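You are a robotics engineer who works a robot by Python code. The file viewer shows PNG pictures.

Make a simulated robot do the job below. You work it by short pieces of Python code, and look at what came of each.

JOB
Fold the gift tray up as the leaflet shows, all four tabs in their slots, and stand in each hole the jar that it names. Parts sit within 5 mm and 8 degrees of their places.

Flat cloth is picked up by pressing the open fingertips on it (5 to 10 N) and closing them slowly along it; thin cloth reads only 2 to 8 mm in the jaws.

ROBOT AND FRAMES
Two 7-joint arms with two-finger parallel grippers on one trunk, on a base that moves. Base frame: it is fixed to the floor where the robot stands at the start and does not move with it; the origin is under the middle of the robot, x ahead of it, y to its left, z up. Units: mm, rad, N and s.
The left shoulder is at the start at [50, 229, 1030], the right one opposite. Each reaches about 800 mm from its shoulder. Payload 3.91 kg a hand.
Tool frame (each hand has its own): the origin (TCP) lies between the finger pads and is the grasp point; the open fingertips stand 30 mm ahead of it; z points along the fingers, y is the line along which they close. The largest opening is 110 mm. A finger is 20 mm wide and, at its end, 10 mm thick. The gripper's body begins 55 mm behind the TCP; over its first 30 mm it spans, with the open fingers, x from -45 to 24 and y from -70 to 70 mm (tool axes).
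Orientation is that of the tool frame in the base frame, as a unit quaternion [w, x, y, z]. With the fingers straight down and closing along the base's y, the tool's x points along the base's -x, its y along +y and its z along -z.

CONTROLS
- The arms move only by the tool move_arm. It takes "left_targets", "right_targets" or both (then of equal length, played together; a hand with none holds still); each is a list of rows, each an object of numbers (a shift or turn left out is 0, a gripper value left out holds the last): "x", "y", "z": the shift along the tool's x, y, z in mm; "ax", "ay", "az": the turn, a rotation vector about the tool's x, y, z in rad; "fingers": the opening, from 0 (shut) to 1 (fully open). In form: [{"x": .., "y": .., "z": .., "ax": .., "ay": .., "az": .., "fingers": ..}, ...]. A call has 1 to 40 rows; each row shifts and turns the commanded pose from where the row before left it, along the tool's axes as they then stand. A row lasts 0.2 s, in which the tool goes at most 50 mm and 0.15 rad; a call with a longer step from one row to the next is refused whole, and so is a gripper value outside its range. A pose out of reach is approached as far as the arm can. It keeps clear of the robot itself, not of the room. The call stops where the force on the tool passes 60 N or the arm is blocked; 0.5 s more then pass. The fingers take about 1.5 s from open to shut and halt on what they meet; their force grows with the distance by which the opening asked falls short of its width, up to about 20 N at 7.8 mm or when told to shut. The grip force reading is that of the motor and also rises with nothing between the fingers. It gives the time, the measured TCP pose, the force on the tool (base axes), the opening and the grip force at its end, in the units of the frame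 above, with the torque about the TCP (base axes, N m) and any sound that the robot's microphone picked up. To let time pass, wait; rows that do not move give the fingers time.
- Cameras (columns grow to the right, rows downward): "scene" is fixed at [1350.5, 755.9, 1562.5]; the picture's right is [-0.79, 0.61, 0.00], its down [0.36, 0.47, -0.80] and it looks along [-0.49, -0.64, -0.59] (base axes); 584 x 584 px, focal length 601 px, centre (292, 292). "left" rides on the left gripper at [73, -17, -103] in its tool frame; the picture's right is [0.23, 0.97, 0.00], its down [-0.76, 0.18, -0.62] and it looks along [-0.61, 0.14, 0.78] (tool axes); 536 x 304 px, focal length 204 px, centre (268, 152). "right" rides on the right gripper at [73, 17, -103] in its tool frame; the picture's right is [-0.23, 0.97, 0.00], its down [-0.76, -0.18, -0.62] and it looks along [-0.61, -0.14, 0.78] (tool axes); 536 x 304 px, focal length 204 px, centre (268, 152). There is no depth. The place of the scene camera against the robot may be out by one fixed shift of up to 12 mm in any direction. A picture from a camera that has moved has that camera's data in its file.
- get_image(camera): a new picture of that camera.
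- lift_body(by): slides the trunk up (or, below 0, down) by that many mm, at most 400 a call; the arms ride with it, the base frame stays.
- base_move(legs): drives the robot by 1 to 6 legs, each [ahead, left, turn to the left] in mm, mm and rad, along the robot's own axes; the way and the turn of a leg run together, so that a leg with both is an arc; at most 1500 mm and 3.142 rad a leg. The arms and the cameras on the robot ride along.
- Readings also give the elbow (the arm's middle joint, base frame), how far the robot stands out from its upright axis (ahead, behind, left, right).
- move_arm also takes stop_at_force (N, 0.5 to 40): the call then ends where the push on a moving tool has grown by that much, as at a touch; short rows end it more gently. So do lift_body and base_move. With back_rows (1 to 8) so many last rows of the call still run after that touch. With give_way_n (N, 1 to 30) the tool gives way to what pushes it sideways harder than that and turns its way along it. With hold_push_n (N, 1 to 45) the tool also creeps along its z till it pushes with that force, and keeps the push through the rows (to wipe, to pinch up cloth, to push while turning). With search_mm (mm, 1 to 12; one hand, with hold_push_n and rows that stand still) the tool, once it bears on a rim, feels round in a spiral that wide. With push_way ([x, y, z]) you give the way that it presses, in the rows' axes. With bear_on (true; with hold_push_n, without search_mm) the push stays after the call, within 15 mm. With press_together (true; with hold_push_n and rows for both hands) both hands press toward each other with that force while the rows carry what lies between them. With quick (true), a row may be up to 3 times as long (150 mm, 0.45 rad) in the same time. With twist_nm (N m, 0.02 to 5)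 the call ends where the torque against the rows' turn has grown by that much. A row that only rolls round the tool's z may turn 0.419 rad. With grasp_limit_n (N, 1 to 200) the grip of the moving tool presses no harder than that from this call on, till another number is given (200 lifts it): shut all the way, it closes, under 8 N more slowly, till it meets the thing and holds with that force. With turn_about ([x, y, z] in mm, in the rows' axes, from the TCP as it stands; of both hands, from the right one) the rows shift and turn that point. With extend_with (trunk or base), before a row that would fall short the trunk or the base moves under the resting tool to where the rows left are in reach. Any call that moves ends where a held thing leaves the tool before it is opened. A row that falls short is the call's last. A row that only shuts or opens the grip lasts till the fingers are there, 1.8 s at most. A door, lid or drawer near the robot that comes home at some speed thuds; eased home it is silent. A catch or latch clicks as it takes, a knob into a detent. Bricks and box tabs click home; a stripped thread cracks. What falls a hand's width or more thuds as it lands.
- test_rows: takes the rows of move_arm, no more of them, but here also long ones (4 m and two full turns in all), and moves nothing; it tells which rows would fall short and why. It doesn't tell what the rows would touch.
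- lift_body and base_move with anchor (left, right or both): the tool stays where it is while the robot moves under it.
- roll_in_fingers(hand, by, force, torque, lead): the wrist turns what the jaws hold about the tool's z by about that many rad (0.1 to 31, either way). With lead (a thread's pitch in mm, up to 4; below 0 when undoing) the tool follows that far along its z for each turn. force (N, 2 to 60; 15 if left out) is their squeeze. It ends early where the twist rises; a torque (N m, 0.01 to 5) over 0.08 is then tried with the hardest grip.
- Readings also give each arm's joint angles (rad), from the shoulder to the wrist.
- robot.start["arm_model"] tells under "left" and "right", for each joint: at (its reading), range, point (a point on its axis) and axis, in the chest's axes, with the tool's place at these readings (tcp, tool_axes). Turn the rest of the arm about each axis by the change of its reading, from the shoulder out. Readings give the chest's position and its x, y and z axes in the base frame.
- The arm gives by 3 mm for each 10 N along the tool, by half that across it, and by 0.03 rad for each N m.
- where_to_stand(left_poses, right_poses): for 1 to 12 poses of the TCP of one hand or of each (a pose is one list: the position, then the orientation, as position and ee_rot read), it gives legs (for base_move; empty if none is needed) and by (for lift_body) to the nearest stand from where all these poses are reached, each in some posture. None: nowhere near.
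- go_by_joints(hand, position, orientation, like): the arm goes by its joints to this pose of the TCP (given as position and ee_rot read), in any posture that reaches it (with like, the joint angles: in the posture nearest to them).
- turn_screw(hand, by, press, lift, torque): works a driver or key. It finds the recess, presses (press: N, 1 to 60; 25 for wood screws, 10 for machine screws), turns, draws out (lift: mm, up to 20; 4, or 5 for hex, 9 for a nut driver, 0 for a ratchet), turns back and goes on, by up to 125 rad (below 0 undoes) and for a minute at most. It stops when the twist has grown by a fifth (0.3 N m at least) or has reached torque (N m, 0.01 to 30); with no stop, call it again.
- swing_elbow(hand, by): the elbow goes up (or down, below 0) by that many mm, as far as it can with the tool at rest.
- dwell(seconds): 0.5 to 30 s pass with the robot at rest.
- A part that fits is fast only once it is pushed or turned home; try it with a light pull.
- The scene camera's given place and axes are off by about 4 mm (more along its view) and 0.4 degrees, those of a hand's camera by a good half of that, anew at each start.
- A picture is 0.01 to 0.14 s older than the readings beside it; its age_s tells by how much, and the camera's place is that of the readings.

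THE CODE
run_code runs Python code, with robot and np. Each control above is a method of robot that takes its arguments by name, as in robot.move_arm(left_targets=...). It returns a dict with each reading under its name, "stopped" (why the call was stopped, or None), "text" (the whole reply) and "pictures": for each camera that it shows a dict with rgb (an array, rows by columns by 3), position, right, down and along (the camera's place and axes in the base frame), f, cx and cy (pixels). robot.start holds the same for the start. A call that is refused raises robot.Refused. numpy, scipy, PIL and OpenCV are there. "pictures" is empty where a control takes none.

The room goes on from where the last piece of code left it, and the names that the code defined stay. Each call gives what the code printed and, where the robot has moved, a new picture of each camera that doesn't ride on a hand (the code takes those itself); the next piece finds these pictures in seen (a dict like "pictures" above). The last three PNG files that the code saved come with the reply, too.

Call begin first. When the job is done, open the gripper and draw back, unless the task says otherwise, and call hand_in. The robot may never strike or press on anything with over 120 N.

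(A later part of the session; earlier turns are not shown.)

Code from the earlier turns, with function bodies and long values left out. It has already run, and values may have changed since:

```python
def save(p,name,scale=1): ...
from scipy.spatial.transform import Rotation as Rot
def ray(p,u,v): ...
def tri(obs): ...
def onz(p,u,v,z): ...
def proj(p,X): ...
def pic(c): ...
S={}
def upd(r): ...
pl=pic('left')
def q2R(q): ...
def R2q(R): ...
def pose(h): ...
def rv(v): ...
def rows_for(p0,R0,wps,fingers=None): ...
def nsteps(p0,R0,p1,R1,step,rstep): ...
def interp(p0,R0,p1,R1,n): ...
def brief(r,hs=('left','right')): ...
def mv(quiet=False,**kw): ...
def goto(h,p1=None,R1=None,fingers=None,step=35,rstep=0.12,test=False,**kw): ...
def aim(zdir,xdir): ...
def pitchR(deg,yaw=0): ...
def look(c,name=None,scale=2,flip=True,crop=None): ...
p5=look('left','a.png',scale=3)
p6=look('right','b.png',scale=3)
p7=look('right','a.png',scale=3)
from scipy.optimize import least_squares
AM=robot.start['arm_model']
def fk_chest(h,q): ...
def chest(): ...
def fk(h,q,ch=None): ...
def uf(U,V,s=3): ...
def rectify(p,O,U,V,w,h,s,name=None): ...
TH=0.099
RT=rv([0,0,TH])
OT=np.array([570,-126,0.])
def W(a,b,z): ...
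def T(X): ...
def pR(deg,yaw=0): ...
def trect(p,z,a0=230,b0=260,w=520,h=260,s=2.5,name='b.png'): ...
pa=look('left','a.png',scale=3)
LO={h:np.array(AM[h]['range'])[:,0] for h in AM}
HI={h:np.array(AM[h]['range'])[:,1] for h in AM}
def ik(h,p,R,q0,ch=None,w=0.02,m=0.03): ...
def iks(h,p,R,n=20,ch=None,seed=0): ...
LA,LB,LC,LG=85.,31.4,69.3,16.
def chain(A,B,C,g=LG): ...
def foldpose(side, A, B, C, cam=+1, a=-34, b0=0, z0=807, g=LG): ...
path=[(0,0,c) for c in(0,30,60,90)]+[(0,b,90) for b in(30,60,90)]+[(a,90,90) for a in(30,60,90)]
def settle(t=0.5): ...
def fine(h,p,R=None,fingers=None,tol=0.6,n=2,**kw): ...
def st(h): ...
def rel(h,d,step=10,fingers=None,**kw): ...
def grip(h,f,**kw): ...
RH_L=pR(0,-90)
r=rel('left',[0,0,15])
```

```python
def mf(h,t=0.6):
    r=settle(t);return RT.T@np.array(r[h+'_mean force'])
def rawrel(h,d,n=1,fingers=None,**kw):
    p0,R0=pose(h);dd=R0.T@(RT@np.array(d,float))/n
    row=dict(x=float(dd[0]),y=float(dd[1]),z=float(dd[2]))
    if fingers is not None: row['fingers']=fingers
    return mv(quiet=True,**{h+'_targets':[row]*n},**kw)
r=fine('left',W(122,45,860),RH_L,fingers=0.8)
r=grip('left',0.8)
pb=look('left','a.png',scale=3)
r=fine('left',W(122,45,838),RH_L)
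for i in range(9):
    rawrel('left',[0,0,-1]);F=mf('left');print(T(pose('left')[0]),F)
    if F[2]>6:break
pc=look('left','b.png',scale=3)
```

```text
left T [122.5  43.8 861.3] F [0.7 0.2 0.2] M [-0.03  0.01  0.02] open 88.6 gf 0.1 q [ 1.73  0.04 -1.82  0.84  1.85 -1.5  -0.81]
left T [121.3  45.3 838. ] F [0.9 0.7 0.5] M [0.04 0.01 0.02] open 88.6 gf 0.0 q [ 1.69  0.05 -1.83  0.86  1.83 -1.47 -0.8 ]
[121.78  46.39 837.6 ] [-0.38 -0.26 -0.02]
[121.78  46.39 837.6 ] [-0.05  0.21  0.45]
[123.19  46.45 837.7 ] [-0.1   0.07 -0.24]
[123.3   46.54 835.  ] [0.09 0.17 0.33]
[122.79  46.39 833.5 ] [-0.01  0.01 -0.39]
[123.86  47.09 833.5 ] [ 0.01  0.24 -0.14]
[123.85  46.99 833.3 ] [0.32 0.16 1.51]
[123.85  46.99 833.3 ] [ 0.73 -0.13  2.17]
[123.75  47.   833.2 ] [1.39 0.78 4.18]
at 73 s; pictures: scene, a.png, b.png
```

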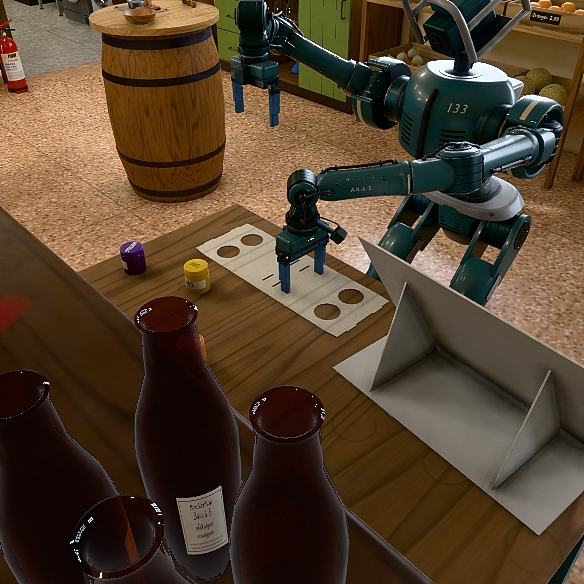

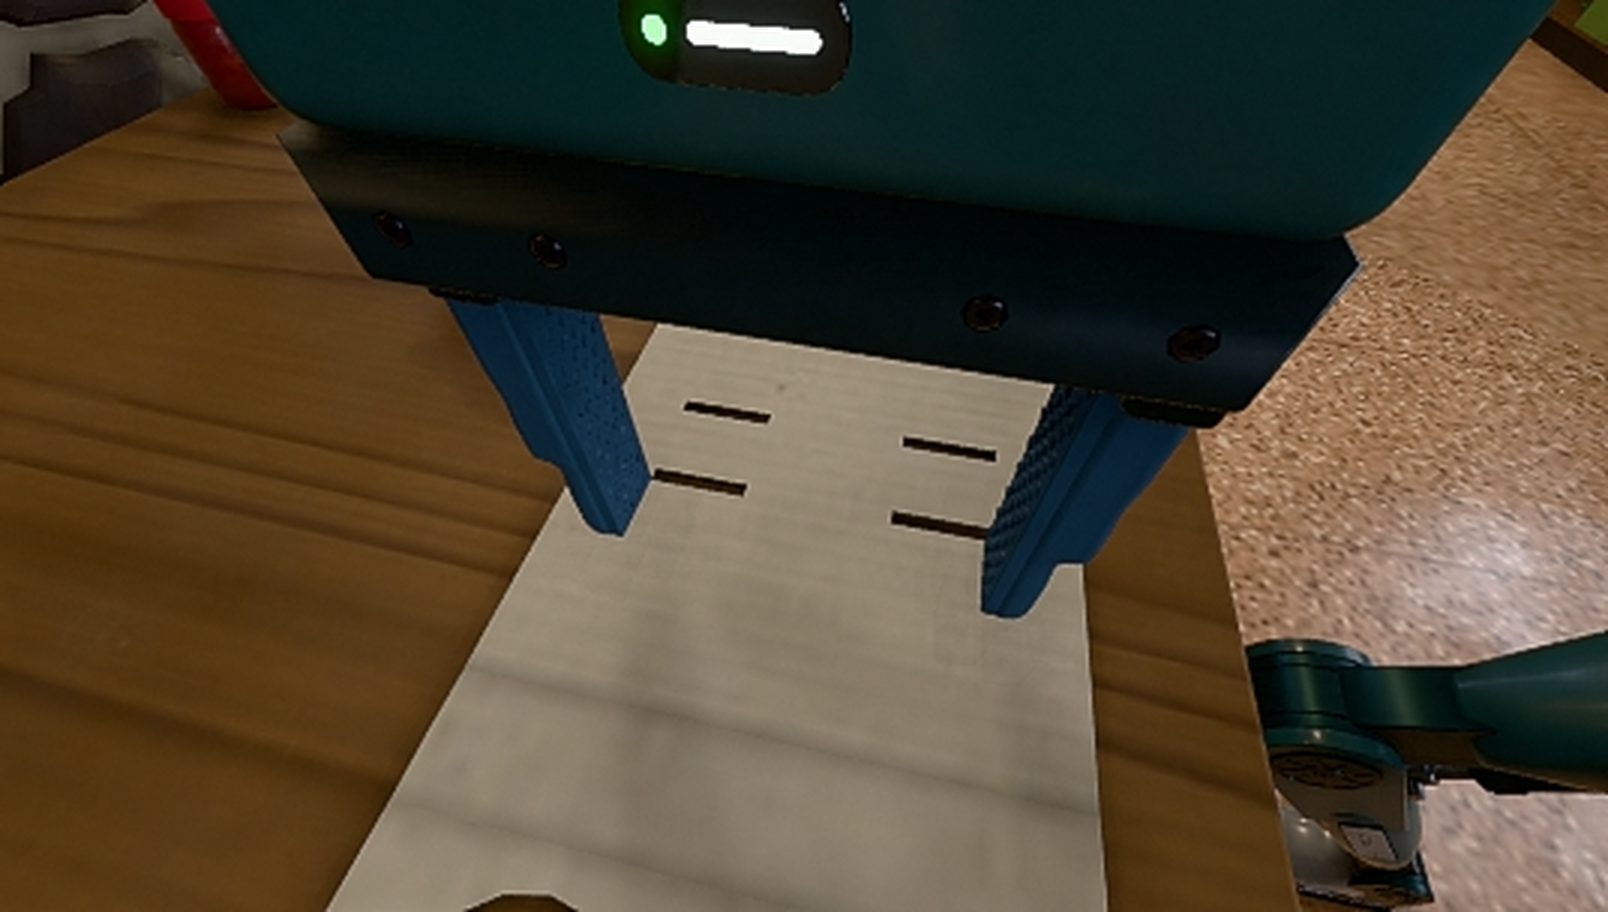

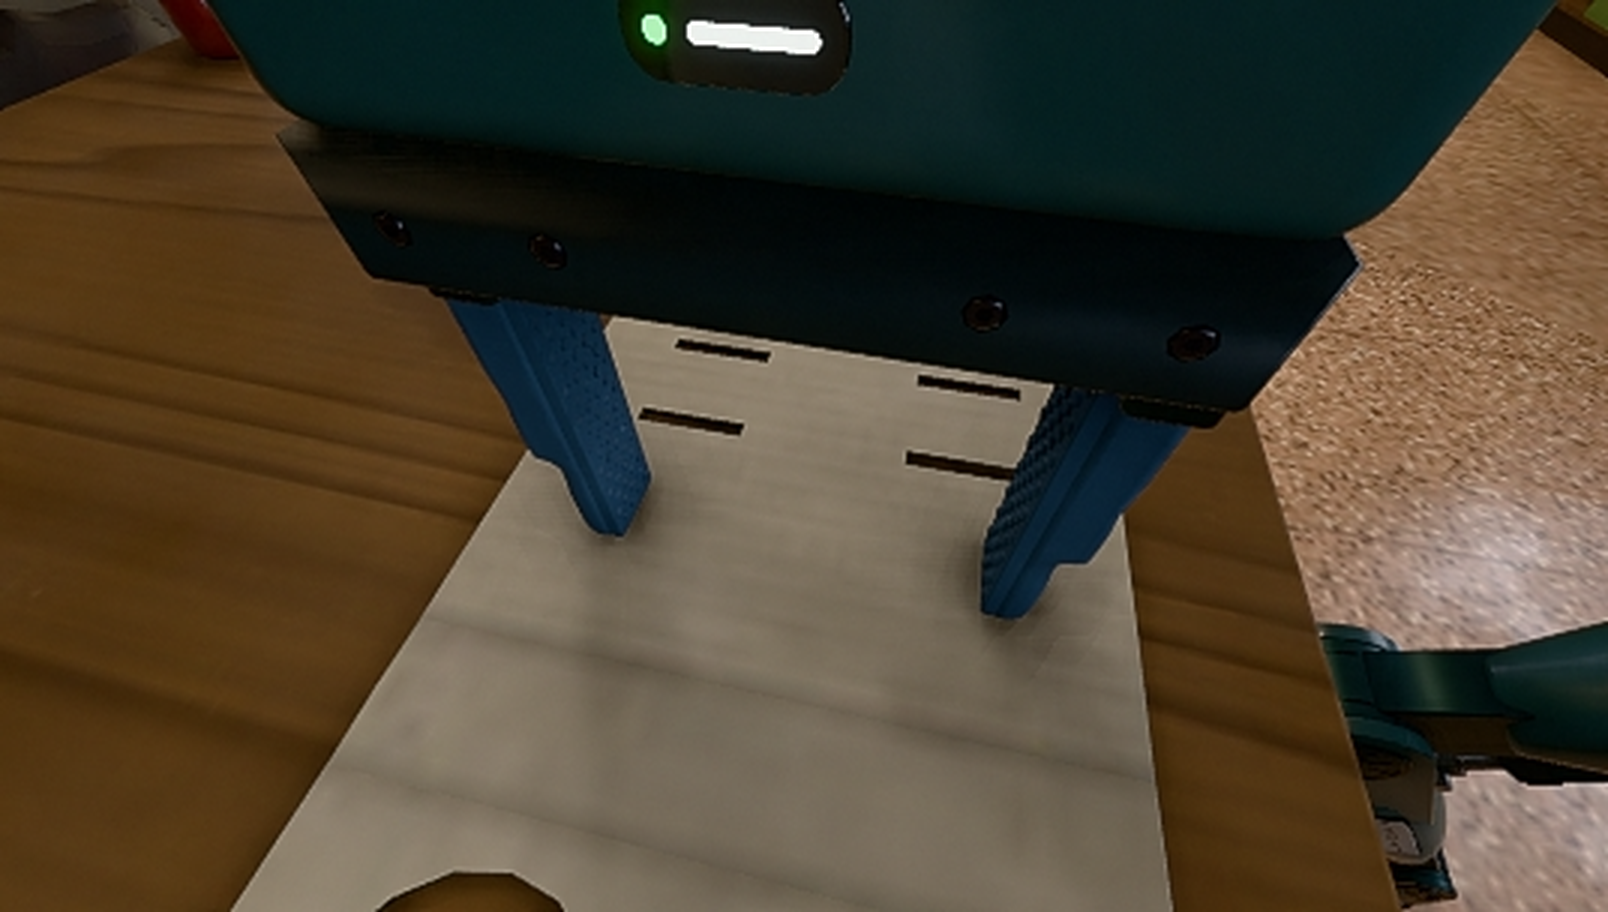

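```python
r=rel('left',[0,0,40],step=20)
CALP=[('left',x) for x in (pl,p5,pa,pb,pc)]+[('right',x) for x in (p6,p7)]
def shot(h):
    settle();p=pic(h);CALP.append((h,p));return p
r=goto('left',W(110,90,920),pR(-10,-60),fingers=1,quiet=True);shot('left')
r=goto('left',W(110,130,890),pR(0,0),quiet=True);shot('left')
r=goto('left',W(40,20,880),pR(25,0),quiet=True);shot('left')
r=goto('left',W(60,140,900),pR(25,-50),quiet=True);shot('left')
r=goto('left',W(-60,230,1000),pR(15,-30),quiet=True);st('left')
sols=iks('right',W(60,-180,1000),pR(0,45),n=24)
for q in sols: print(q,T(fk('right',q)[2][3]).round())
st('right')
```

```text
left T [-59.9 229.7 999.1] F [0.3 1.1 0.7] M [-0.01  0.01  0.01] open 110.2 gf 0.0 q [ 2.34  1.   -1.93  2.05  1.94 -1.43  0.46]
[ 2.44  0.34 -2.54  1.35 -0.63  1.35  2.84] [-208. -308. 1239.]
[ 2.32  0.47 -2.27  1.35 -0.87  1.47  2.97] [-194. -341. 1206.]
[ 1.72  0.57 -1.27  1.35  1.62 -1.98  0.03] [-143. -366. 1071.]
[ 1.72  0.57 -1.27  1.35  1.62 -1.98  0.03] [-143. -366. 1071.]
[ 2.32  0.47 -2.27  1.35 -0.87  1.47  2.97] [-194. -341. 1206.]
[ 1.72  0.57 -1.27  1.35  1.62 -1.98  0.03] [-143. -366. 1071.]
[ 1.72  0.57 -1.27  1.35  1.62 -1.98  0.03] [-143. -366. 1071.]
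[ 2.41  0.38 -2.46  1.35 -0.7   1.38  2.88] [-204. -318. 1231.]
right T [ -12.  -246.6 1077.6] F [ 0.5 -0.2  1.2] M [ 0.01 -0.   -0.02] open 110.0 gf 0.0 q [ 2.26  0.8  -1.77  1.52 -1.11  1.89 -2.4 ]
at 84 s; pictures: scene
```

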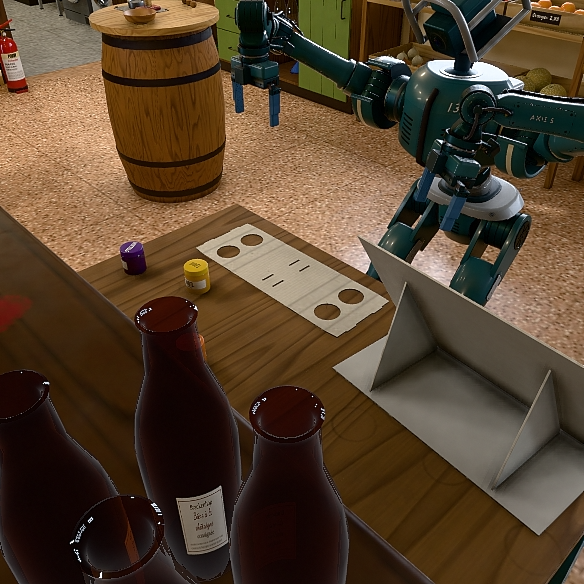

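```python
def gj(h,p,R,like=None):
    kw=dict(hand=h,position=[float(x) for x in p],orientation=R2q(R))
    if like is not None: kw['like']=[float(x) for x in like]
    r=robot.go_by_joints(**kw);upd(r);st(h)
    if r.get('stopped'):print('STOPPED',r['stopped'])
    return r
q,e1,e2=ik('right',W(0,-260,1030),pR(20,10),np.array([1.8,0.7,-1.6,1.6,1.7,-1.6,0.5]));print(q,e1,e2)
r=gj('right',W(0,-260,1030),pR(20,10),q)
r=goto('right',W(85,-100,960),pR(-5),quiet=True);shot('right')
r=goto('right',W(110,-90,920),pR(-10,60),quiet=True);shot('right')
r=goto('right',W(120,-45,860),pR(0,90),quiet=True);p=shot('right');st('right')
look('right','a.png',2)
r=goto('right',W(110,-130,890),pR(0,0),quiet=True);shot('right')
r=goto('right',W(40,-20,880),pR(25,0),quiet=True);shot('right')
r=goto('right',W(60,-140,900),pR(25,50),quiet=True);shot('right')
r=goto('right',W(-60,-260,980),pR(30,20),quiet=True);st('right')
```

```text
[ 1.99  1.05 -1.48  1.86  1.69 -1.67  0.66] 0.00911091238384768 0.0001641422593360882
right T [   0.6 -260.4 1030.5] F [0.4 0.5 0.1] M [ 0.01  0.02 -0.01] open 110.0 gf 0.0 q [ 2.    1.05 -1.5   1.85  1.7  -1.66  0.66]
right T [119.3 -44.3 859.4] F [ 0.3 -0.2 -0.2] M [-0.03  0.03  0.03] open 110.0 gf 0.1 q [ 1.65  0.17 -1.62  0.97  1.65 -1.58 -0.76]
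right T [ -62.5 -257.2  979.9] F [ 0.6 -0.1 -0.1] M [-0.05  0.01  0.04] open 110.0 gf 0.1 q [ 2.01  1.35 -1.55  2.26  1.64 -1.42  0.61]
at 106 s; pictures: scene, a.png
```

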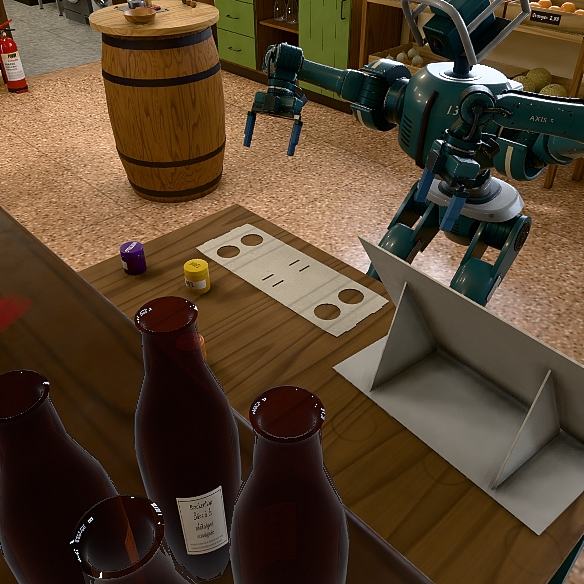

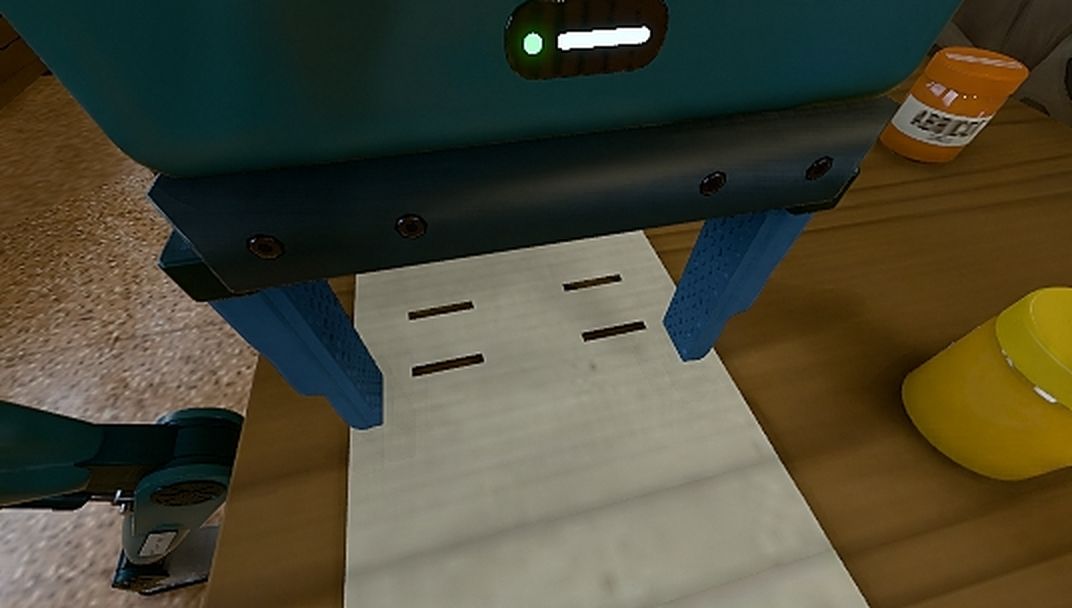

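```python
from scipy.ndimage import map_coordinates
# dims: halfwidth, slot s, slot halfw, slot a centre, slot halflen, hole s, hole a, hole r, end s, tab s
D0=np.array([79.8,15.6,2.3,39,15.5,151.5,35,25.8,215.6,218.])
def outline(D,which='all'):
    hw,ss,sw,sa,sl,hs,ha,hr,es,ts=D;P=[];N=[];K=[]
    lim=180 if which=='all' else 80
    for sg in(1,-1):
        for b in np.linspace(-lim,lim,37 if which=='all' else 21): P.append([sg*hw,b]);N.append([sg,0]);K.append(0)
        for s2 in(1,-1):
            for e in(1,-1):
                for t in np.linspace(-.75,.75,6): P.append([sg*sa+t*sl,s2*ss+e*sw]);N.append([0,-e]);K.append(1)
                P.append([sg*sa+e*sl,s2*ss]);N.append([-e,0]);K.append(1)
            if which=='all':
                for t in np.linspace(0,2*np.pi,24,endpoint=False)+.1:
                    P.append([sg*ha+hr*np.cos(t),s2*hs+hr*np.sin(t)]);N.append([-np.cos(t),-np.sin(t)]);K.append(2)
                for a in(4,10,16,62,68): P.append([sg*a,s2*es]);N.append([0,s2]);K.append(3)
                for a in(32,37,42,47): P.append([sg*a,s2*ts]);N.append([0,s2]);K.append(3)
    return np.array(P,float),np.array(N,float),np.array(K)
def b2w(bp,P,z):
    c,s=np.cos(bp[2]),np.sin(bp[2])
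    Q=np.c_[bp[0]+c*P[:,0]-s*P[:,1],bp[1]+s*P[:,0]+c*P[:,1],np.full(len(P),z)]
    return OT+Q@RT.T
def corr(p,c):
    M=np.stack([p['right'],p['down'],p['along']],1);u,_,vt=np.linalg.svd(M);M=u@vt
    M2=M@rv(c[3:6]);q=dict(p);q['position']=p['position']+M@c[:3]
    q['right'],q['down'],q['along']=M2.T
    if len(c)>6:q['f']=p['f']*(1+c[6])
    return q
def edges(p,X,XN,rng=3.0):
    uv=proj(p,X);uv2=proj(p,XN[0]);uv3=proj(p,XN[1])
    t=uv3-uv;t/=np.linalg.norm(t,axis=1)[:,None];n=np.c_[-t[:,1],t[:,0]];n*=np.sign(((uv2-uv)*n).sum(1))[:,None]
    ds=np.arange(-rng-2,rng+2.01,.25)
    pts=uv[:,None]+ds[None,:,None]*n[:,None]-.5
    img=p['rgb'].astype(float)
    ch=[map_coordinates(img[...,i],[pts[...,1],pts[...,0]],order=1,cval=0) for i in range(3)]
    g=(ch[1]+ch[2])/2
    gr=g[:,:-4]-g[:,4:];dm=ds[2:-2]
    gr[:,np.abs(dm)>rng]=0
    k=gr.argmax(1);i=np.arange(len(k))
    off=np.array([ (gr[j,max(k[j]-3,0):k[j]+4].clip(0)@dm[max(k[j]-3,0):k[j]+4])/(gr[j,max(k[j]-3,0):k[j]+4].clip(0).sum()+1e-6) for j in i])
    ko=np.clip(k+2+6,0,len(ds)-1);ki=np.clip(k+2-7,0,len(ds)-1)
    ok=(gr[i,k]>22)&(uv[:,0]>4)&(uv[:,0]<532)&(uv[:,1]>4)&(uv[:,1]<215)&(ch[0][i,ko]>=ch[2][i,ko]-2)&(ch[0][i,ki]>85)&(ch[2][i,ki]>65)&(ch[0][i,ki]>ch[2][i,ki])&(((X-p['position'])@p['along'])>20)
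    return uv+off[:,None]*n,n,ok
def measure(p,bp,D,z,rng=3.,which='all'):
    P,N,K=outline(D,which)
    return edges(p,b2w(bp,P,z),(b2w(bp,P+N*.5,z),b2w(bp,P+np.c_[-N[:,1],N[:,0]]*.5,z)),rng)
nI=len(CALP)
x=np.r_[123.3,2,0.012,807.5,D0,np.zeros(14),np.zeros(6*nI)]
def unpack(x): return x[:3],x[3],x[4:14],{'left':x[14:21],'right':x[21:28]},x[28:].reshape(-1,6)
for it,rng in enumerate([4,3,2,1.5]):
    bp,z,D,C,E=unpack(x)
    obs=[measure(corr(corr(p,C[h]),E[i]),bp,D,z,rng) for i,(h,p) in enumerate(CALP)]
    def res(x):
        bp,z,D,C,E=unpack(x);X=b2w(bp,outline(D)[0],z);o=[]
        for i,(h,p) in enumerate(CALP):
            uv,n,ok=obs[i];d=((proj(corr(corr(p,C[h]),E[i]),X[ok])-uv[ok])*n[ok]).sum(1)/0.5
            o.append(np.sign(d)*np.sqrt(2*(np.sqrt(1+d*d)-1)))
        o.append((E/np.array([.4,.4,.4,.002,.002,.002])).ravel())
        for h in C:o.append(C[h]/np.array([2.5,2.5,2.5,.005,.005,.005,.004]))
        return np.concatenate(o)
    s=least_squares(res,x,x_scale='jac',max_nfev=12);x=s.x
    print(it,s.cost,[int(o[2].sum()) for o in obs])
bp,z,D,C,E=unpack(x)
print(bp[:2],np.degrees(bp[2]),z,D);
for h in C:print(h,C[h][:3],np.degrees(C[h][3:6]),C[h][6]*100)
print(np.c_[E[:,:3],np.degrees(E[:,3:])])
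```

```text
0 349.31051391571555 [215, 111, 210, 73, 66, 141, 176, 130, 138, 224, 210, 167, 62, 22, 63, 155, 148]
1 210.3820412773231 [217, 115, 212, 79, 79, 144, 181, 137, 141, 224, 209, 207, 127, 79, 136, 223, 196]
2 210.64371024153172 [217, 115, 211, 80, 79, 144, 182, 137, 141, 225, 209, 207, 127, 81, 136, 222, 195]
3 205.0498927275327 [217, 115, 212, 80, 79, 144, 182, 138, 141, 225, 209, 207, 126, 81, 136, 222, 195]
[123.08  -1.68] 0.8473461847853098 802.4660618194376 [ 82.22  16.02   2.35  40.08  15.9  156.21  36.05  26.76 222.49 225.46]
left [-0.58 -2.72 -5.88] [0.03 0.05 0.  ] 0.04167052515558981
right [ 0.14  0.71 -3.46] [ 0.17 -0.14 -0.41] -0.13484481518622327
[[-0.22 -0.05  0.18  0.03 -0.06  0.02]
 [ 0.11 -0.14  0.02  0.07  0.    0.04]
 [ 0.2   0.25  0.49 -0.09 -0.01 -0.07]
 [ 0.29  0.21 -0.38 -0.03  0.09 -0.01]
 [ 0.66 -0.41  0.27  0.1   0.13  0.08]
 [-0.43  0.11  0.19 -0.07 -0.17 -0.04]
 [-0.2  -0.29  0.65  0.04 -0.09 -0.01]
 [ 0.38  0.15  0.04 -0.04  0.1   0.  ]
 [ 0.02  0.14 -0.08 -0.04 -0.02  0.02]
 [-0.82 -0.26 -0.27  0.   -0.1  -0.08]
 [-0.62  0.04 -0.44 -0.   -0.12 -0.01]
 [-0.42 -0.01 -0.93  0.04  0.04 -0.04]
 [ 0.41  0.2   0.01 -0.06  0.08 -0.02]
 [ 0.38  0.1   0.23 -0.05  0.1   0.11]
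 [-0.05 -0.22 -0.06  0.08 -0.02  0.01]
 [ 0.57  0.17 -0.57  0.01  0.04  0.01]
 [-0.26 -0.03  0.38  0.04 -0.01 -0.08]]
at 106 s; pictures: none, as the robot has not moved
```

```python
res0=res
s=least_squares(lambda x:np.r_[res0(x),(x[3]-803.4)/0.25],x,x_scale='jac',max_nfev=12);x=s.x
bp,ZC,D,C,E=unpack(x)
print(s.cost,bp[:2],np.degrees(bp[2]),ZC,D)
for h in C:print(h,C[h][:3],np.degrees(C[h][3:6]),C[h][6]*100)
CAL={h:C[h].copy() for h in C};DD=D.copy()
def cpic(h): 
    p=pic(h);return corr(p,CAL[h]) if h in CAL else p
def brect(p,bp,z,a0=100,b0=240,w=480,h=200,s=3,name=None):
    O=b2w(bp,np.array([[a0,b0]]),z)[0];Rb=RT@rv([0,0,bp[2]])
    return rectify(p,O,-Rb[:,1],-Rb[:,0],w,h,s,name)
from scipy.ndimage import gaussian_filter1d
for i in (2,8,9,11,14,15):
    h,p=CALP[i];p=corr(corr(p,CAL[h]),E[i])
    o=brect(p,bp,ZC,name='a.png' if i==11 else None).astype(float)
    g=o.sum(2);good=(o[...,2]>75)&(o[...,0]>o[...,2])
    out=[]
    for b in(191,120,87,-87,-120,-191):
        c=int((240-b)*3);sub=g[90:510,c-21:c+22];rows=good[90:510,c-21:c+22].all(1)
        if rows.sum()<60: out.append(None);continue
        pr=gaussian_filter1d(sub[rows].mean(0),1.5);k=pr.argmin();out.append(round(240-(c-21+k+.5)/3,1))
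    print(i,out)
```

```text
206.2481765185045 [123.   -1.7] 0.8466270093317104 803.2397050758275 [ 82.19  16.01   2.35  40.06  15.9  156.18  36.04  26.75 222.45 225.42]
left [-0.65 -2.2  -6.37] [0.04 0.05 0.  ] 0.03002597855555016
right [ 0.19  1.25 -3.92] [ 0.18 -0.14 -0.41] -0.1563483567595293
2 [np.float64(192.2), np.float64(119.5), np.float64(87.8), np.float64(-88.2), np.float64(-120.2), np.float64(-192.5)]
8 [np.float64(192.2), np.float64(119.5), np.float64(87.8), np.float64(-88.5), np.float64(-119.8), None]
9 [np.float64(191.8), np.float64(119.5), np.float64(87.8), np.float64(-87.8), np.float64(-120.2), np.float64(-192.2)]
11 [np.float64(191.8), np.float64(119.5), np.float64(87.8), np.float64(-88.5), np.float64(-120.5), np.float64(-192.5)]
14 [None, np.float64(119.5), np.float64(87.5), np.float64(-88.5), np.float64(-120.5), np.float64(-192.5)]
15 [np.float64(191.8), np.float64(119.5), np.float64(87.5), np.float64(-88.5), np.float64(-120.2), np.float64(-192.2)]
at 106 s; pictures: a.png
```

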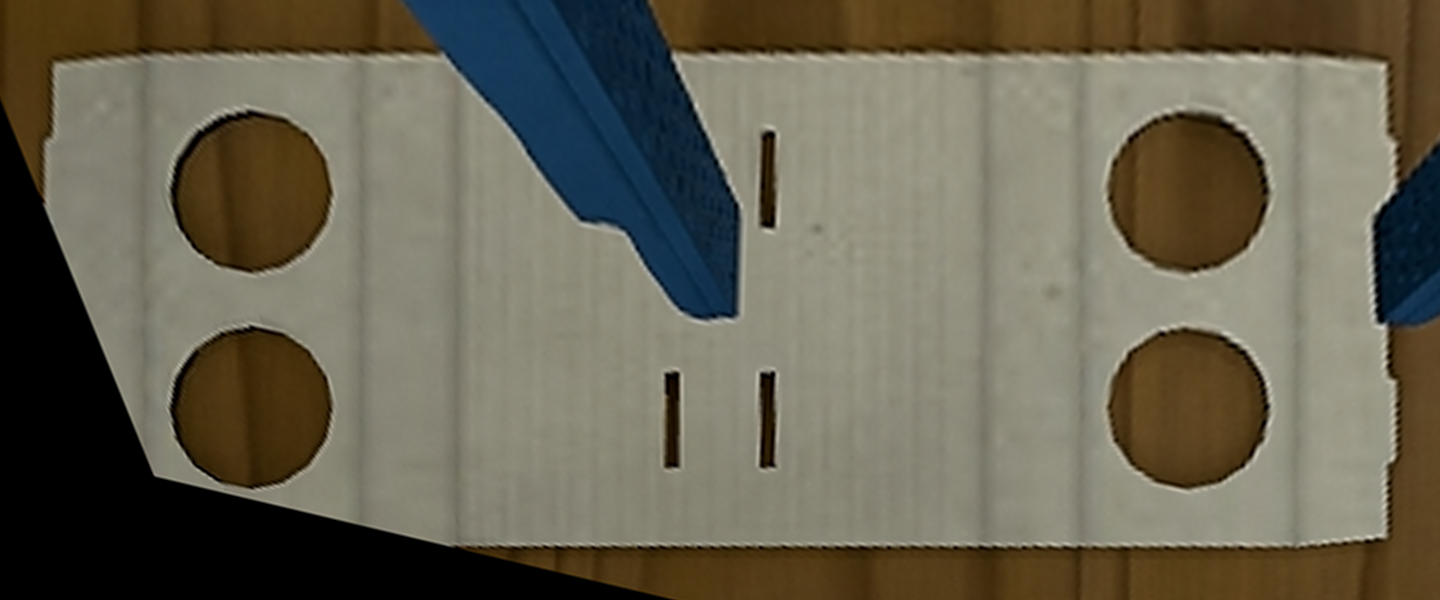

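```python
ZT=800.3;ZM=801.8
for i in (2,3,4,7,11,12,13):
    h,p=CALP[i];p=corr(corr(p,CAL[h]),E[i])
    o=rectify(p,W(30,250,ZT),-RT[:,1],-RT[:,0],500,60,3).astype(float)
    out=[]
    for b in(200,100,50,0,-50,-100,-200):
        c=int((250-b)*3);sub=o[:,c-30:c+30,2]
        if (o[60:130,c-30:c+30].sum(2)==0).any(): continue
        pr=gaussian_filter1d(sub.mean(1),1);k=np.diff(pr)[60:125].argmax()+60
        out.append((b,round(30-(k+1)/3,1)))
    print(i,out)
```

```text
2 [(200, np.float64(-3.7))]
3 [(0, np.float64(-3.0)), (-200, np.float64(-1.7))]
4 [(0, np.float64(-2.7)), (-100, np.float64(-7.0)), (-200, np.float64(-8.7))]
7 [(50, np.float64(-3.3)), (0, np.float64(-3.3)), (-50, np.float64(-3.3))]
11 [(-200, np.float64(-4.7))]
12 [(200, np.float64(-3.0)), (50, np.float64(-3.7)), (0, np.float64(-3.7)), (-50, np.float64(-4.0))]
13 [(200, np.float64(-9.7)), (0, np.float64(-3.3))]
at 106 s; pictures: none, as the robot has not moved
```

```python
def fitblank(ps,bp0,which='base',rngs=(5,3,2),verbose=True):
    b=np.array(bp0,float)
    for rng in rngs:
        obs=[measure(p,b,DD,ZC,rng,which) for p in ps]
        def f(b):
            X=b2w(b,outline(DD,which)[0],ZC);o=[]
            for p,(uv,n,ok) in zip(ps,obs):
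                d=((proj(p,X[ok])-uv[ok])*n[ok]).sum(1)/0.5;o.append(np.sign(d)*np.sqrt(2*(np.sqrt(1+d*d)-1)))
            return np.concatenate(o)
        s=least_squares(f,b,x_scale=[1,1,.01]);b=s.x
    if verbose:print('blank',b[:2],np.degrees(b[2]).round(2),'n',len(s.fun),'rms',np.sqrt((s.fun**2).mean()).round(2))
    return b
r=goto('left',W(123,40,880),RH_L,fingers=0.8,quiet=True)
r=fine('left',W(123,40,840),RH_L,tol=1.5,n=1)
r=rel('left',[0,0,-12],step=1.5,stop_at_force=3);st('left')
r=rawrel('left',[0,0,0],n=4,hold_push_n=7);st('left')
r=rawrel('left',[-30,0,0],n=6,hold_push_n=7);st('left')
p=cpic('left');b1=fitblank([p],[93,-1.7,bp[2]])
o=brect(p,b1,ZC,name='a.png')
```

```text
left T [124.7  40.6 840.7] F [-0.1 -0.6 -0.7] M [ 0.05 -0.   -0.03] open 88.1 gf 0.0 q [ 1.72  0.02 -1.91  0.83  1.9  -1.43 -0.82]
left [689.1, -73.0, 833.7] [-0.001, 0.672, 0.741, 0.002] F [-0.3, -0.5, 0.7] M [0.03, 0.01, 0.0] open 88.1 gf 0.0
STOPPED: stopped in row 8 (left hand): the force on the tool changed by as much as was asked; the commanded pose now lies on the row's line, as far along as the tool got
EXTRA {"left joints allow a turn about the tool's z of": [2.094, -4.014], 'stopped in row 8 (left hand)': "the force on the tool changed by as much as was asked; the commanded pose now lies on the row's line, as far along as the tool got"}
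left T [123.8  41.  833.7] F [-0.3 -0.5  0.7] M [0.03 0.01 0.  ] open 88.1 gf 0.0 q [ 1.7   0.02 -1.9   0.83  1.89 -1.42 -0.82]
left T [123.9  41.1 833.5] F [-0.5  0.1  6.6] M [0.   0.13 0.03] open 88.1 gf 0.1 q [ 1.7   0.02 -1.9   0.83  1.89 -1.42 -0.82]
left T [ 96.6  42.1 833.4] F [ 2.9 -0.5  7.8] M [0.03 0.05 0.  ] open 87.3 gf 0.0 q [ 1.73  0.11 -1.9   1.05  1.87 -1.39 -0.7 ]
blank [93.22 -2.32] 1.76 n 41 rms 0.41
at 115 s; pictures: scene, a.png
```

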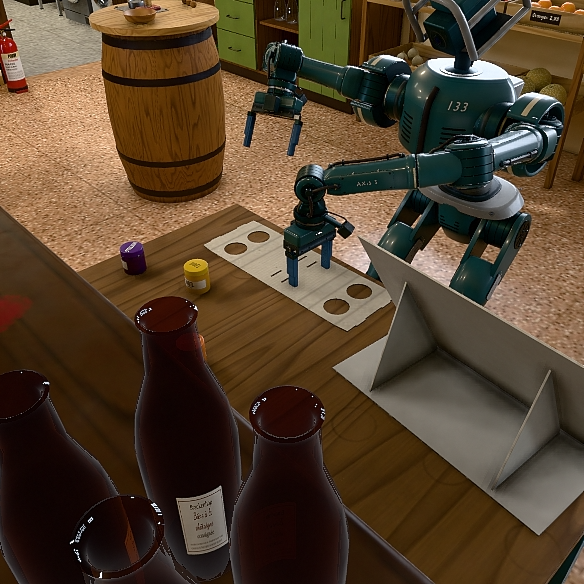

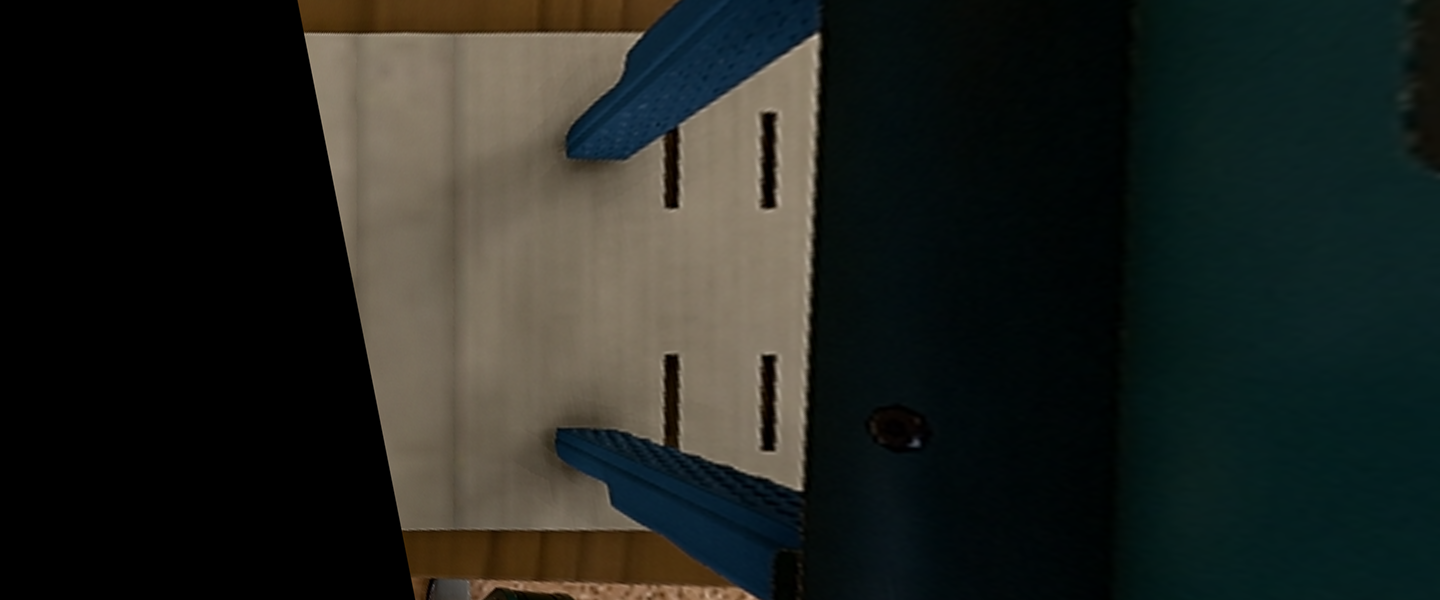

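```python
import inspect
def edges(p,X,XN,rng=3.0):
    uv=proj(p,X);uv2=proj(p,XN[0]);uv3=proj(p,XN[1])
    t=uv3-uv;t/=np.linalg.norm(t,axis=1)[:,None];n=np.c_[-t[:,1],t[:,0]];n*=np.sign(((uv2-uv)*n).sum(1))[:,None]
    ds=np.arange(-rng-2,rng+2.01,.25)
    pts=uv[:,None]+ds[None,:,None]*n[:,None]-.5
    img=p['rgb'].astype(float)
    ch=[map_coordinates(img[...,i],[pts[...,1],pts[...,0]],order=1,cval=0) for i in range(3)]
    g=(ch[1]+ch[2])/2
    gr=g[:,:-4]-g[:,4:];dm=ds[2:-2]
    gr[:,np.abs(dm)>rng]=0
    k=gr.argmax(1);i=np.arange(len(k))
    off=np.array([ (gr[j,max(k[j]-3,0):k[j]+4].clip(0)@dm[max(k[j]-3,0):k[j]+4])/(gr[j,max(k[j]-3,0):k[j]+4].clip(0).sum()+1e-6) for j in i])
    ko=np.clip(k+2+6,0,len(ds)-1);ki=np.clip(k+2-7,0,len(ds)-1)
    ok=(gr[i,k]>14)&(uv[:,0]>4)&(uv[:,0]<532)&(uv[:,1]>4)&(uv[:,1]<215)&(ch[0][i,ko]>=ch[2][i,ko]-2)&(ch[0][i,ki]>50)&(ch[2][i,ki]>0.58*ch[0][i,ki])&(ch[0][i,ki]>ch[2][i,ki])&(((X-p['position'])@p['along'])>20)
    return uv+off[:,None]*n,n,ok
b1=fitblank([p],[99,-2,0.03])
p0,R0=pose('left')
r=goto('left',p0+RT@np.array([52.7-b1[0],0,0]),rv([0,0,-b1[2]])@R0,step=5,quiet=True,hold_push_n=7);st('left')
p=cpic('left');b1=fitblank([p],[53,-2,0],rngs=(7,4,2))
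o=brect(p,b1,ZC,name='a.png')
```

```text
blank [99.11 -2.16] 1.74 n 66 rms 0.79
left T [ 48.8  41.7 833. ] F [ 2.7 -0.3  6. ] M [ 0.04  0.06 -0.06] open 87.3 gf 0.1 q [ 1.77  0.21 -1.89  1.33  1.83 -1.35 -0.55]
blank [52.98 -0.49] 1.45 n 40 rms 0.58
at 117 s; pictures: scene, a.png
```

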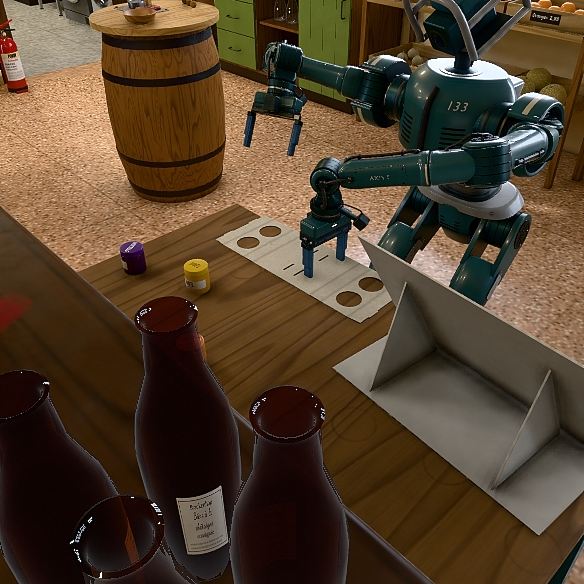

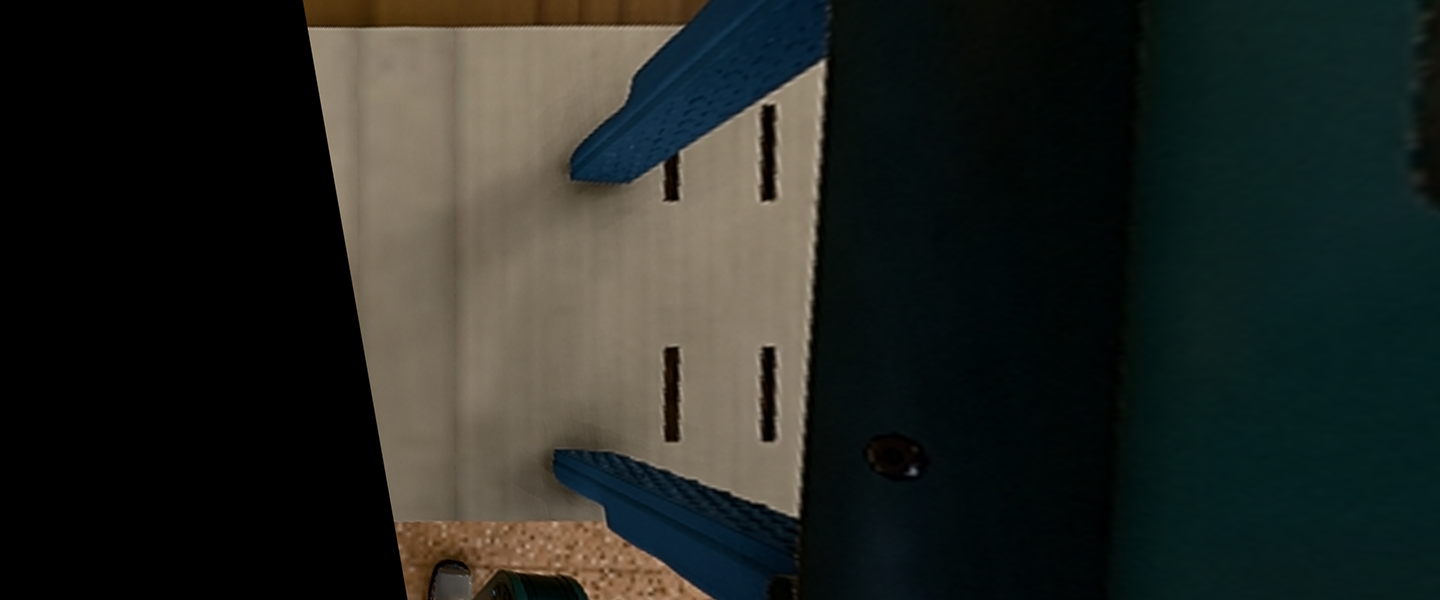

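```python
def touchdown(h,a,b,R,zc=833.5,push=7,f=None):
    fine(h,W(a,b,zc+6),R,fingers=f,tol=1.5,n=1)
    r=rel(h,[0,0,-12],step=1.5,stop_at_force=3)
    r=rawrel(h,[0,0,0],n=4,hold_push_n=push);st(h);return r
def mv(quiet=False,**kw):
    r=robot.move_arm(**kw);upd(r)
    hs=[h for h in('left','right') if h+'_targets' in kw]
    if not quiet: brief(r,hs)
    elif r.get('stopped'): print('STOPPED:',r['stopped'][:110])
    known=set(robot.start.keys())
    for k,v in r.items():
        if quiet and k not in known and 'allow a turn' not in k and 'mean force' not in k and not k.startswith('stopped'): print('  *',k,v)
    return r
r=rel('left',[0,0,12])
r=touchdown('left',76,10,RH_L)
p0,R0=pose('left')
r=goto('left',p0+RT@np.array([-11,0,0]),rv([0,0,-0.03])@R0,step=2,quiet=True,hold_push_n=7);st('left')
r=rel('left',[0,0,15])
r=goto('left',W(30,30,930),pR(0,-10),fingers=1,quiet=True);settle()
p=cpic('left');b1=fitblank([p],[53,0,0.01],'all',rngs=(6,4,2))
o=brect(p,b1,ZC,name='a.png')
```

```text
left T [ 76.9   8.5 840.5] F [-0.1 -0.1 -0.8] M [ 0.    0.03 -0.01] open 88.2 gf 0.1 q [ 1.73  0.06 -1.85  1.08  1.85 -1.41 -0.6 ]
STOPPED: stopped in row 8 (left hand): the force on the tool changed by as much as was asked; the commanded pose now li
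left T [ 77.8   8.5 834.4] F [-1.   0.1  7.1] M [ 0.04  0.1  -0.02] open 88.2 gf 0.0 q [ 1.72  0.06 -1.85  1.07  1.83 -1.4  -0.61]
left T [ 68.1   8.2 832.5] F [1.9 0.4 5.5] M [0.02 0.07 0.04] open 87.8 gf 0.1 q [ 1.72  0.08 -1.85  1.13  1.82 -1.4  -0.59]
blank [57.34 -0.24] 1.25 n 225 rms 0.54
at 129 s; pictures: scene, a.png
```

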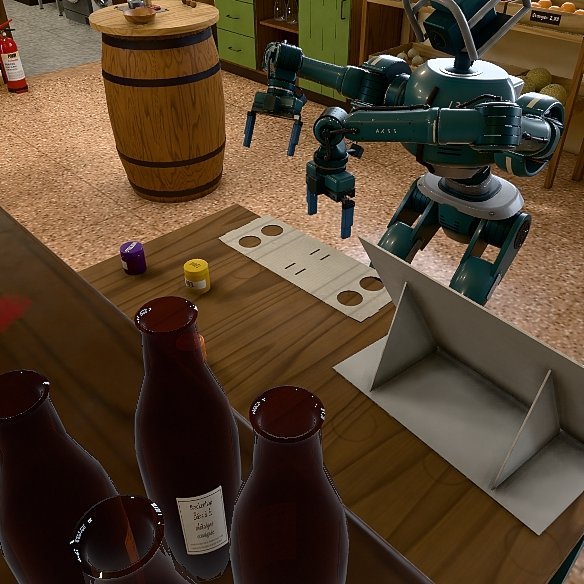

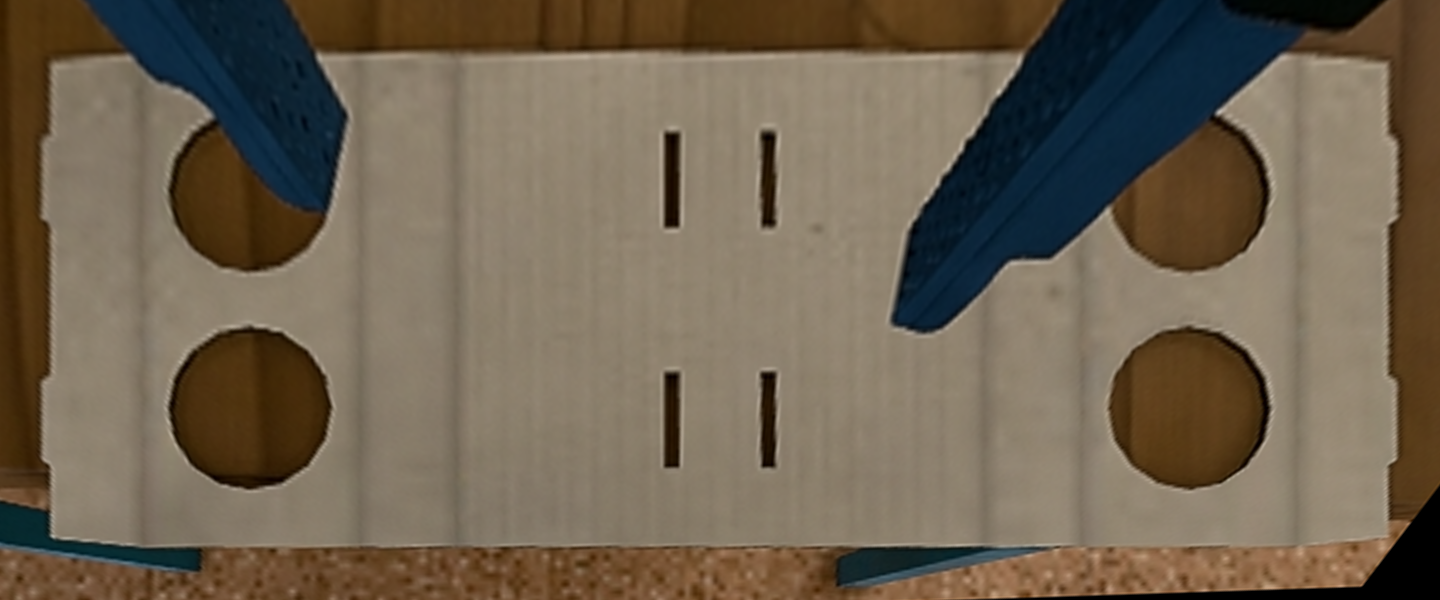

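```python
r=goto('left',W(160,-10,870),pR(0,0),quiet=True)
r=touchdown('left',158,-10,pR(0,0),zc=830.3,push=2)
p0,R0=pose('left');t=T(p0)
r=rawrel('left',[143.5-t[0],0,0],n=8,hold_push_n=2);st('left')
r=rawrel('left',[4,0,0],n=2)
r=rel('left',[3,0,20])
r=goto('left',W(30,30,930),pR(0,-10),fingers=1,quiet=True);settle()
p=cpic('left');b1=fitblank([p],[53,0,0.0],'all',rngs=(6,4,2))
o=brect(p,b1,ZC,name='a.png')
```

```text
* left hand out of reach, approached as far as the arm can row 5 (row 5: the arm is stretched; short by 19.0 mm and 0.017 rad)
  * left hand out of reach, approached as far as the arm can row 1 (row 1: the arm is stretched; short by 19.0 mm and 0.0 rad)
  * left hand out of reach, approached as far as the arm can row 1 (row 1: the arm is stretched; short by 19.0 mm and 0.017 rad)
left T [144.1  -3.6 873. ] F [ 0.7  0.6 -0.2] M [-0.02  0.01  0.02] open 110.0 gf 0.1 q [ 1.67 -0.33 -1.92  0.19  1.97 -1.6   0.48]
left hand out of reach, approached as far as the arm can row 1 (row 1: the arm is stretched; short by 19.0 mm and 0.017 rad)
left T [142.1  -4.5 856.2] F [-0.2  0.5  0.1] M [-0.02  0.01  0.01] open 110.0 gf 0.1 q [ 1.66 -0.28 -1.92  0.31  1.95 -1.55  0.54]
left T [144.2  -4.5 849.4] F [ 0.3 -1.1 -0.5] M [0. 0. 0.] open 110.0 gf 0.0 q [ 1.64 -0.3  -1.92  0.26  1.95 -1.54  0.52]
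  * left hand out of reach, approached as far as the arm can row 2 (row 2: the arm is stretched; short by 3.0 mm and 0.0 rad)
blank [56.57  0.03] 1.17 n 224 rms 0.57
at 142 s; pictures: scene, a.png
```

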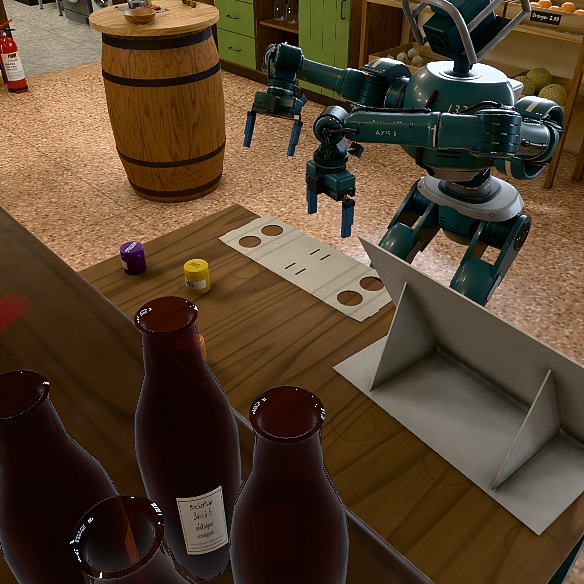

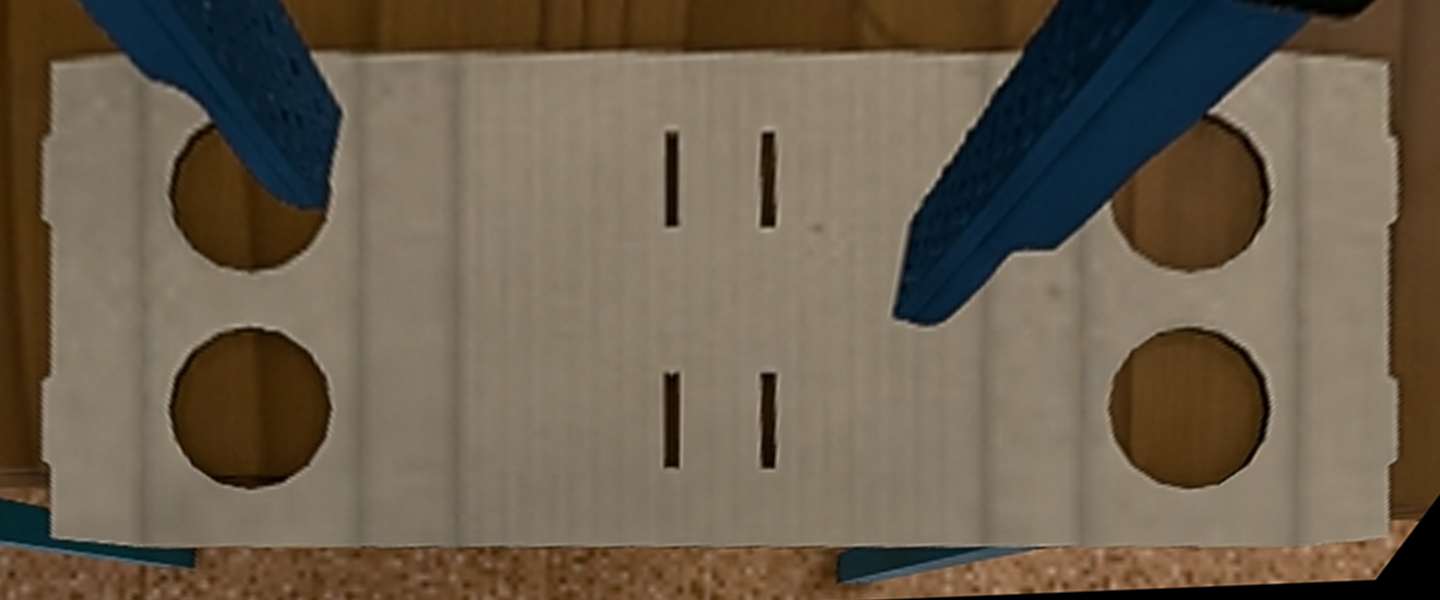

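```python
def touchdown(h,a,b,R,zc=833.5,push=7,f=None):
    fine(h,W(a,b,zc+6),R,fingers=f,tol=1.5,n=1)
    assert np.linalg.norm(pose(h)[0]-W(a,b,zc+6))<4,'not there'
    r=rel(h,[0,0,-12],step=1.5,stop_at_force=3)
    r=rawrel(h,[0,0,0],n=4,hold_push_n=push);st(h);return r
r=goto('left',W(0,200,960),pR(10,-20),quiet=True)
r=goto('right',W(155,-110,870),pR(0,0),quiet=True);st('right')
r=touchdown('right',158,-110,pR(0,0),zc=830.3,push=2)
p0,R0=pose('right');t=T(p0)
r=rawrel('right',[143.5-t[0],0,0],n=8,hold_push_n=2);st('right')
r=rawrel('right',[4,0,0],n=2)
r=rel('right',[3,0,20])
r=goto('right',W(30,-30,930),pR(0,10),fingers=1,quiet=True);settle()
p=cpic('right');b1=fitblank([p],[53,0,0.0],'all',rngs=(6,4,2))
o=brect(p,b1,ZC,name='a.png')
```

```text
right T [ 152.3 -106.4  869. ] F [-0.1  0.5  0.2] M [0.04 0.02 0.02] open 110.0 gf 0.0 q [ 1.68  0.21 -1.67  0.8   1.7  -1.59  0.6 ]
right T [ 158.5 -109.   836.6] F [-0.2 -0.5  0.4] M [-0.03 -0.03 -0.01] open 110.0 gf 0.0 q [ 1.62  0.2  -1.7   0.77  1.7  -1.52  0.57]
STOPPED: stopped in row 7 (right hand): the force on the tool changed by as much as was asked; the commanded pose now l
right T [ 160.6 -110.9  830.4] F [-0.2 -0.6  2.3] M [-0.02 -0.03  0.  ] open 110.0 gf 0.1 q [ 1.61  0.19 -1.7   0.74  1.68 -1.52  0.56]
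right T [ 144.2 -111.1  829.9] F [1.9 0.2 3.1] M [-0.15 -0.1   0.1 ] open 110.0 gf 0.0 q [ 1.62  0.26 -1.69  0.91  1.67 -1.51  0.65]
blank [51.86  1.51] -0.69 n 226 rms 0.39
at 156 s; pictures: scene, a.png
```

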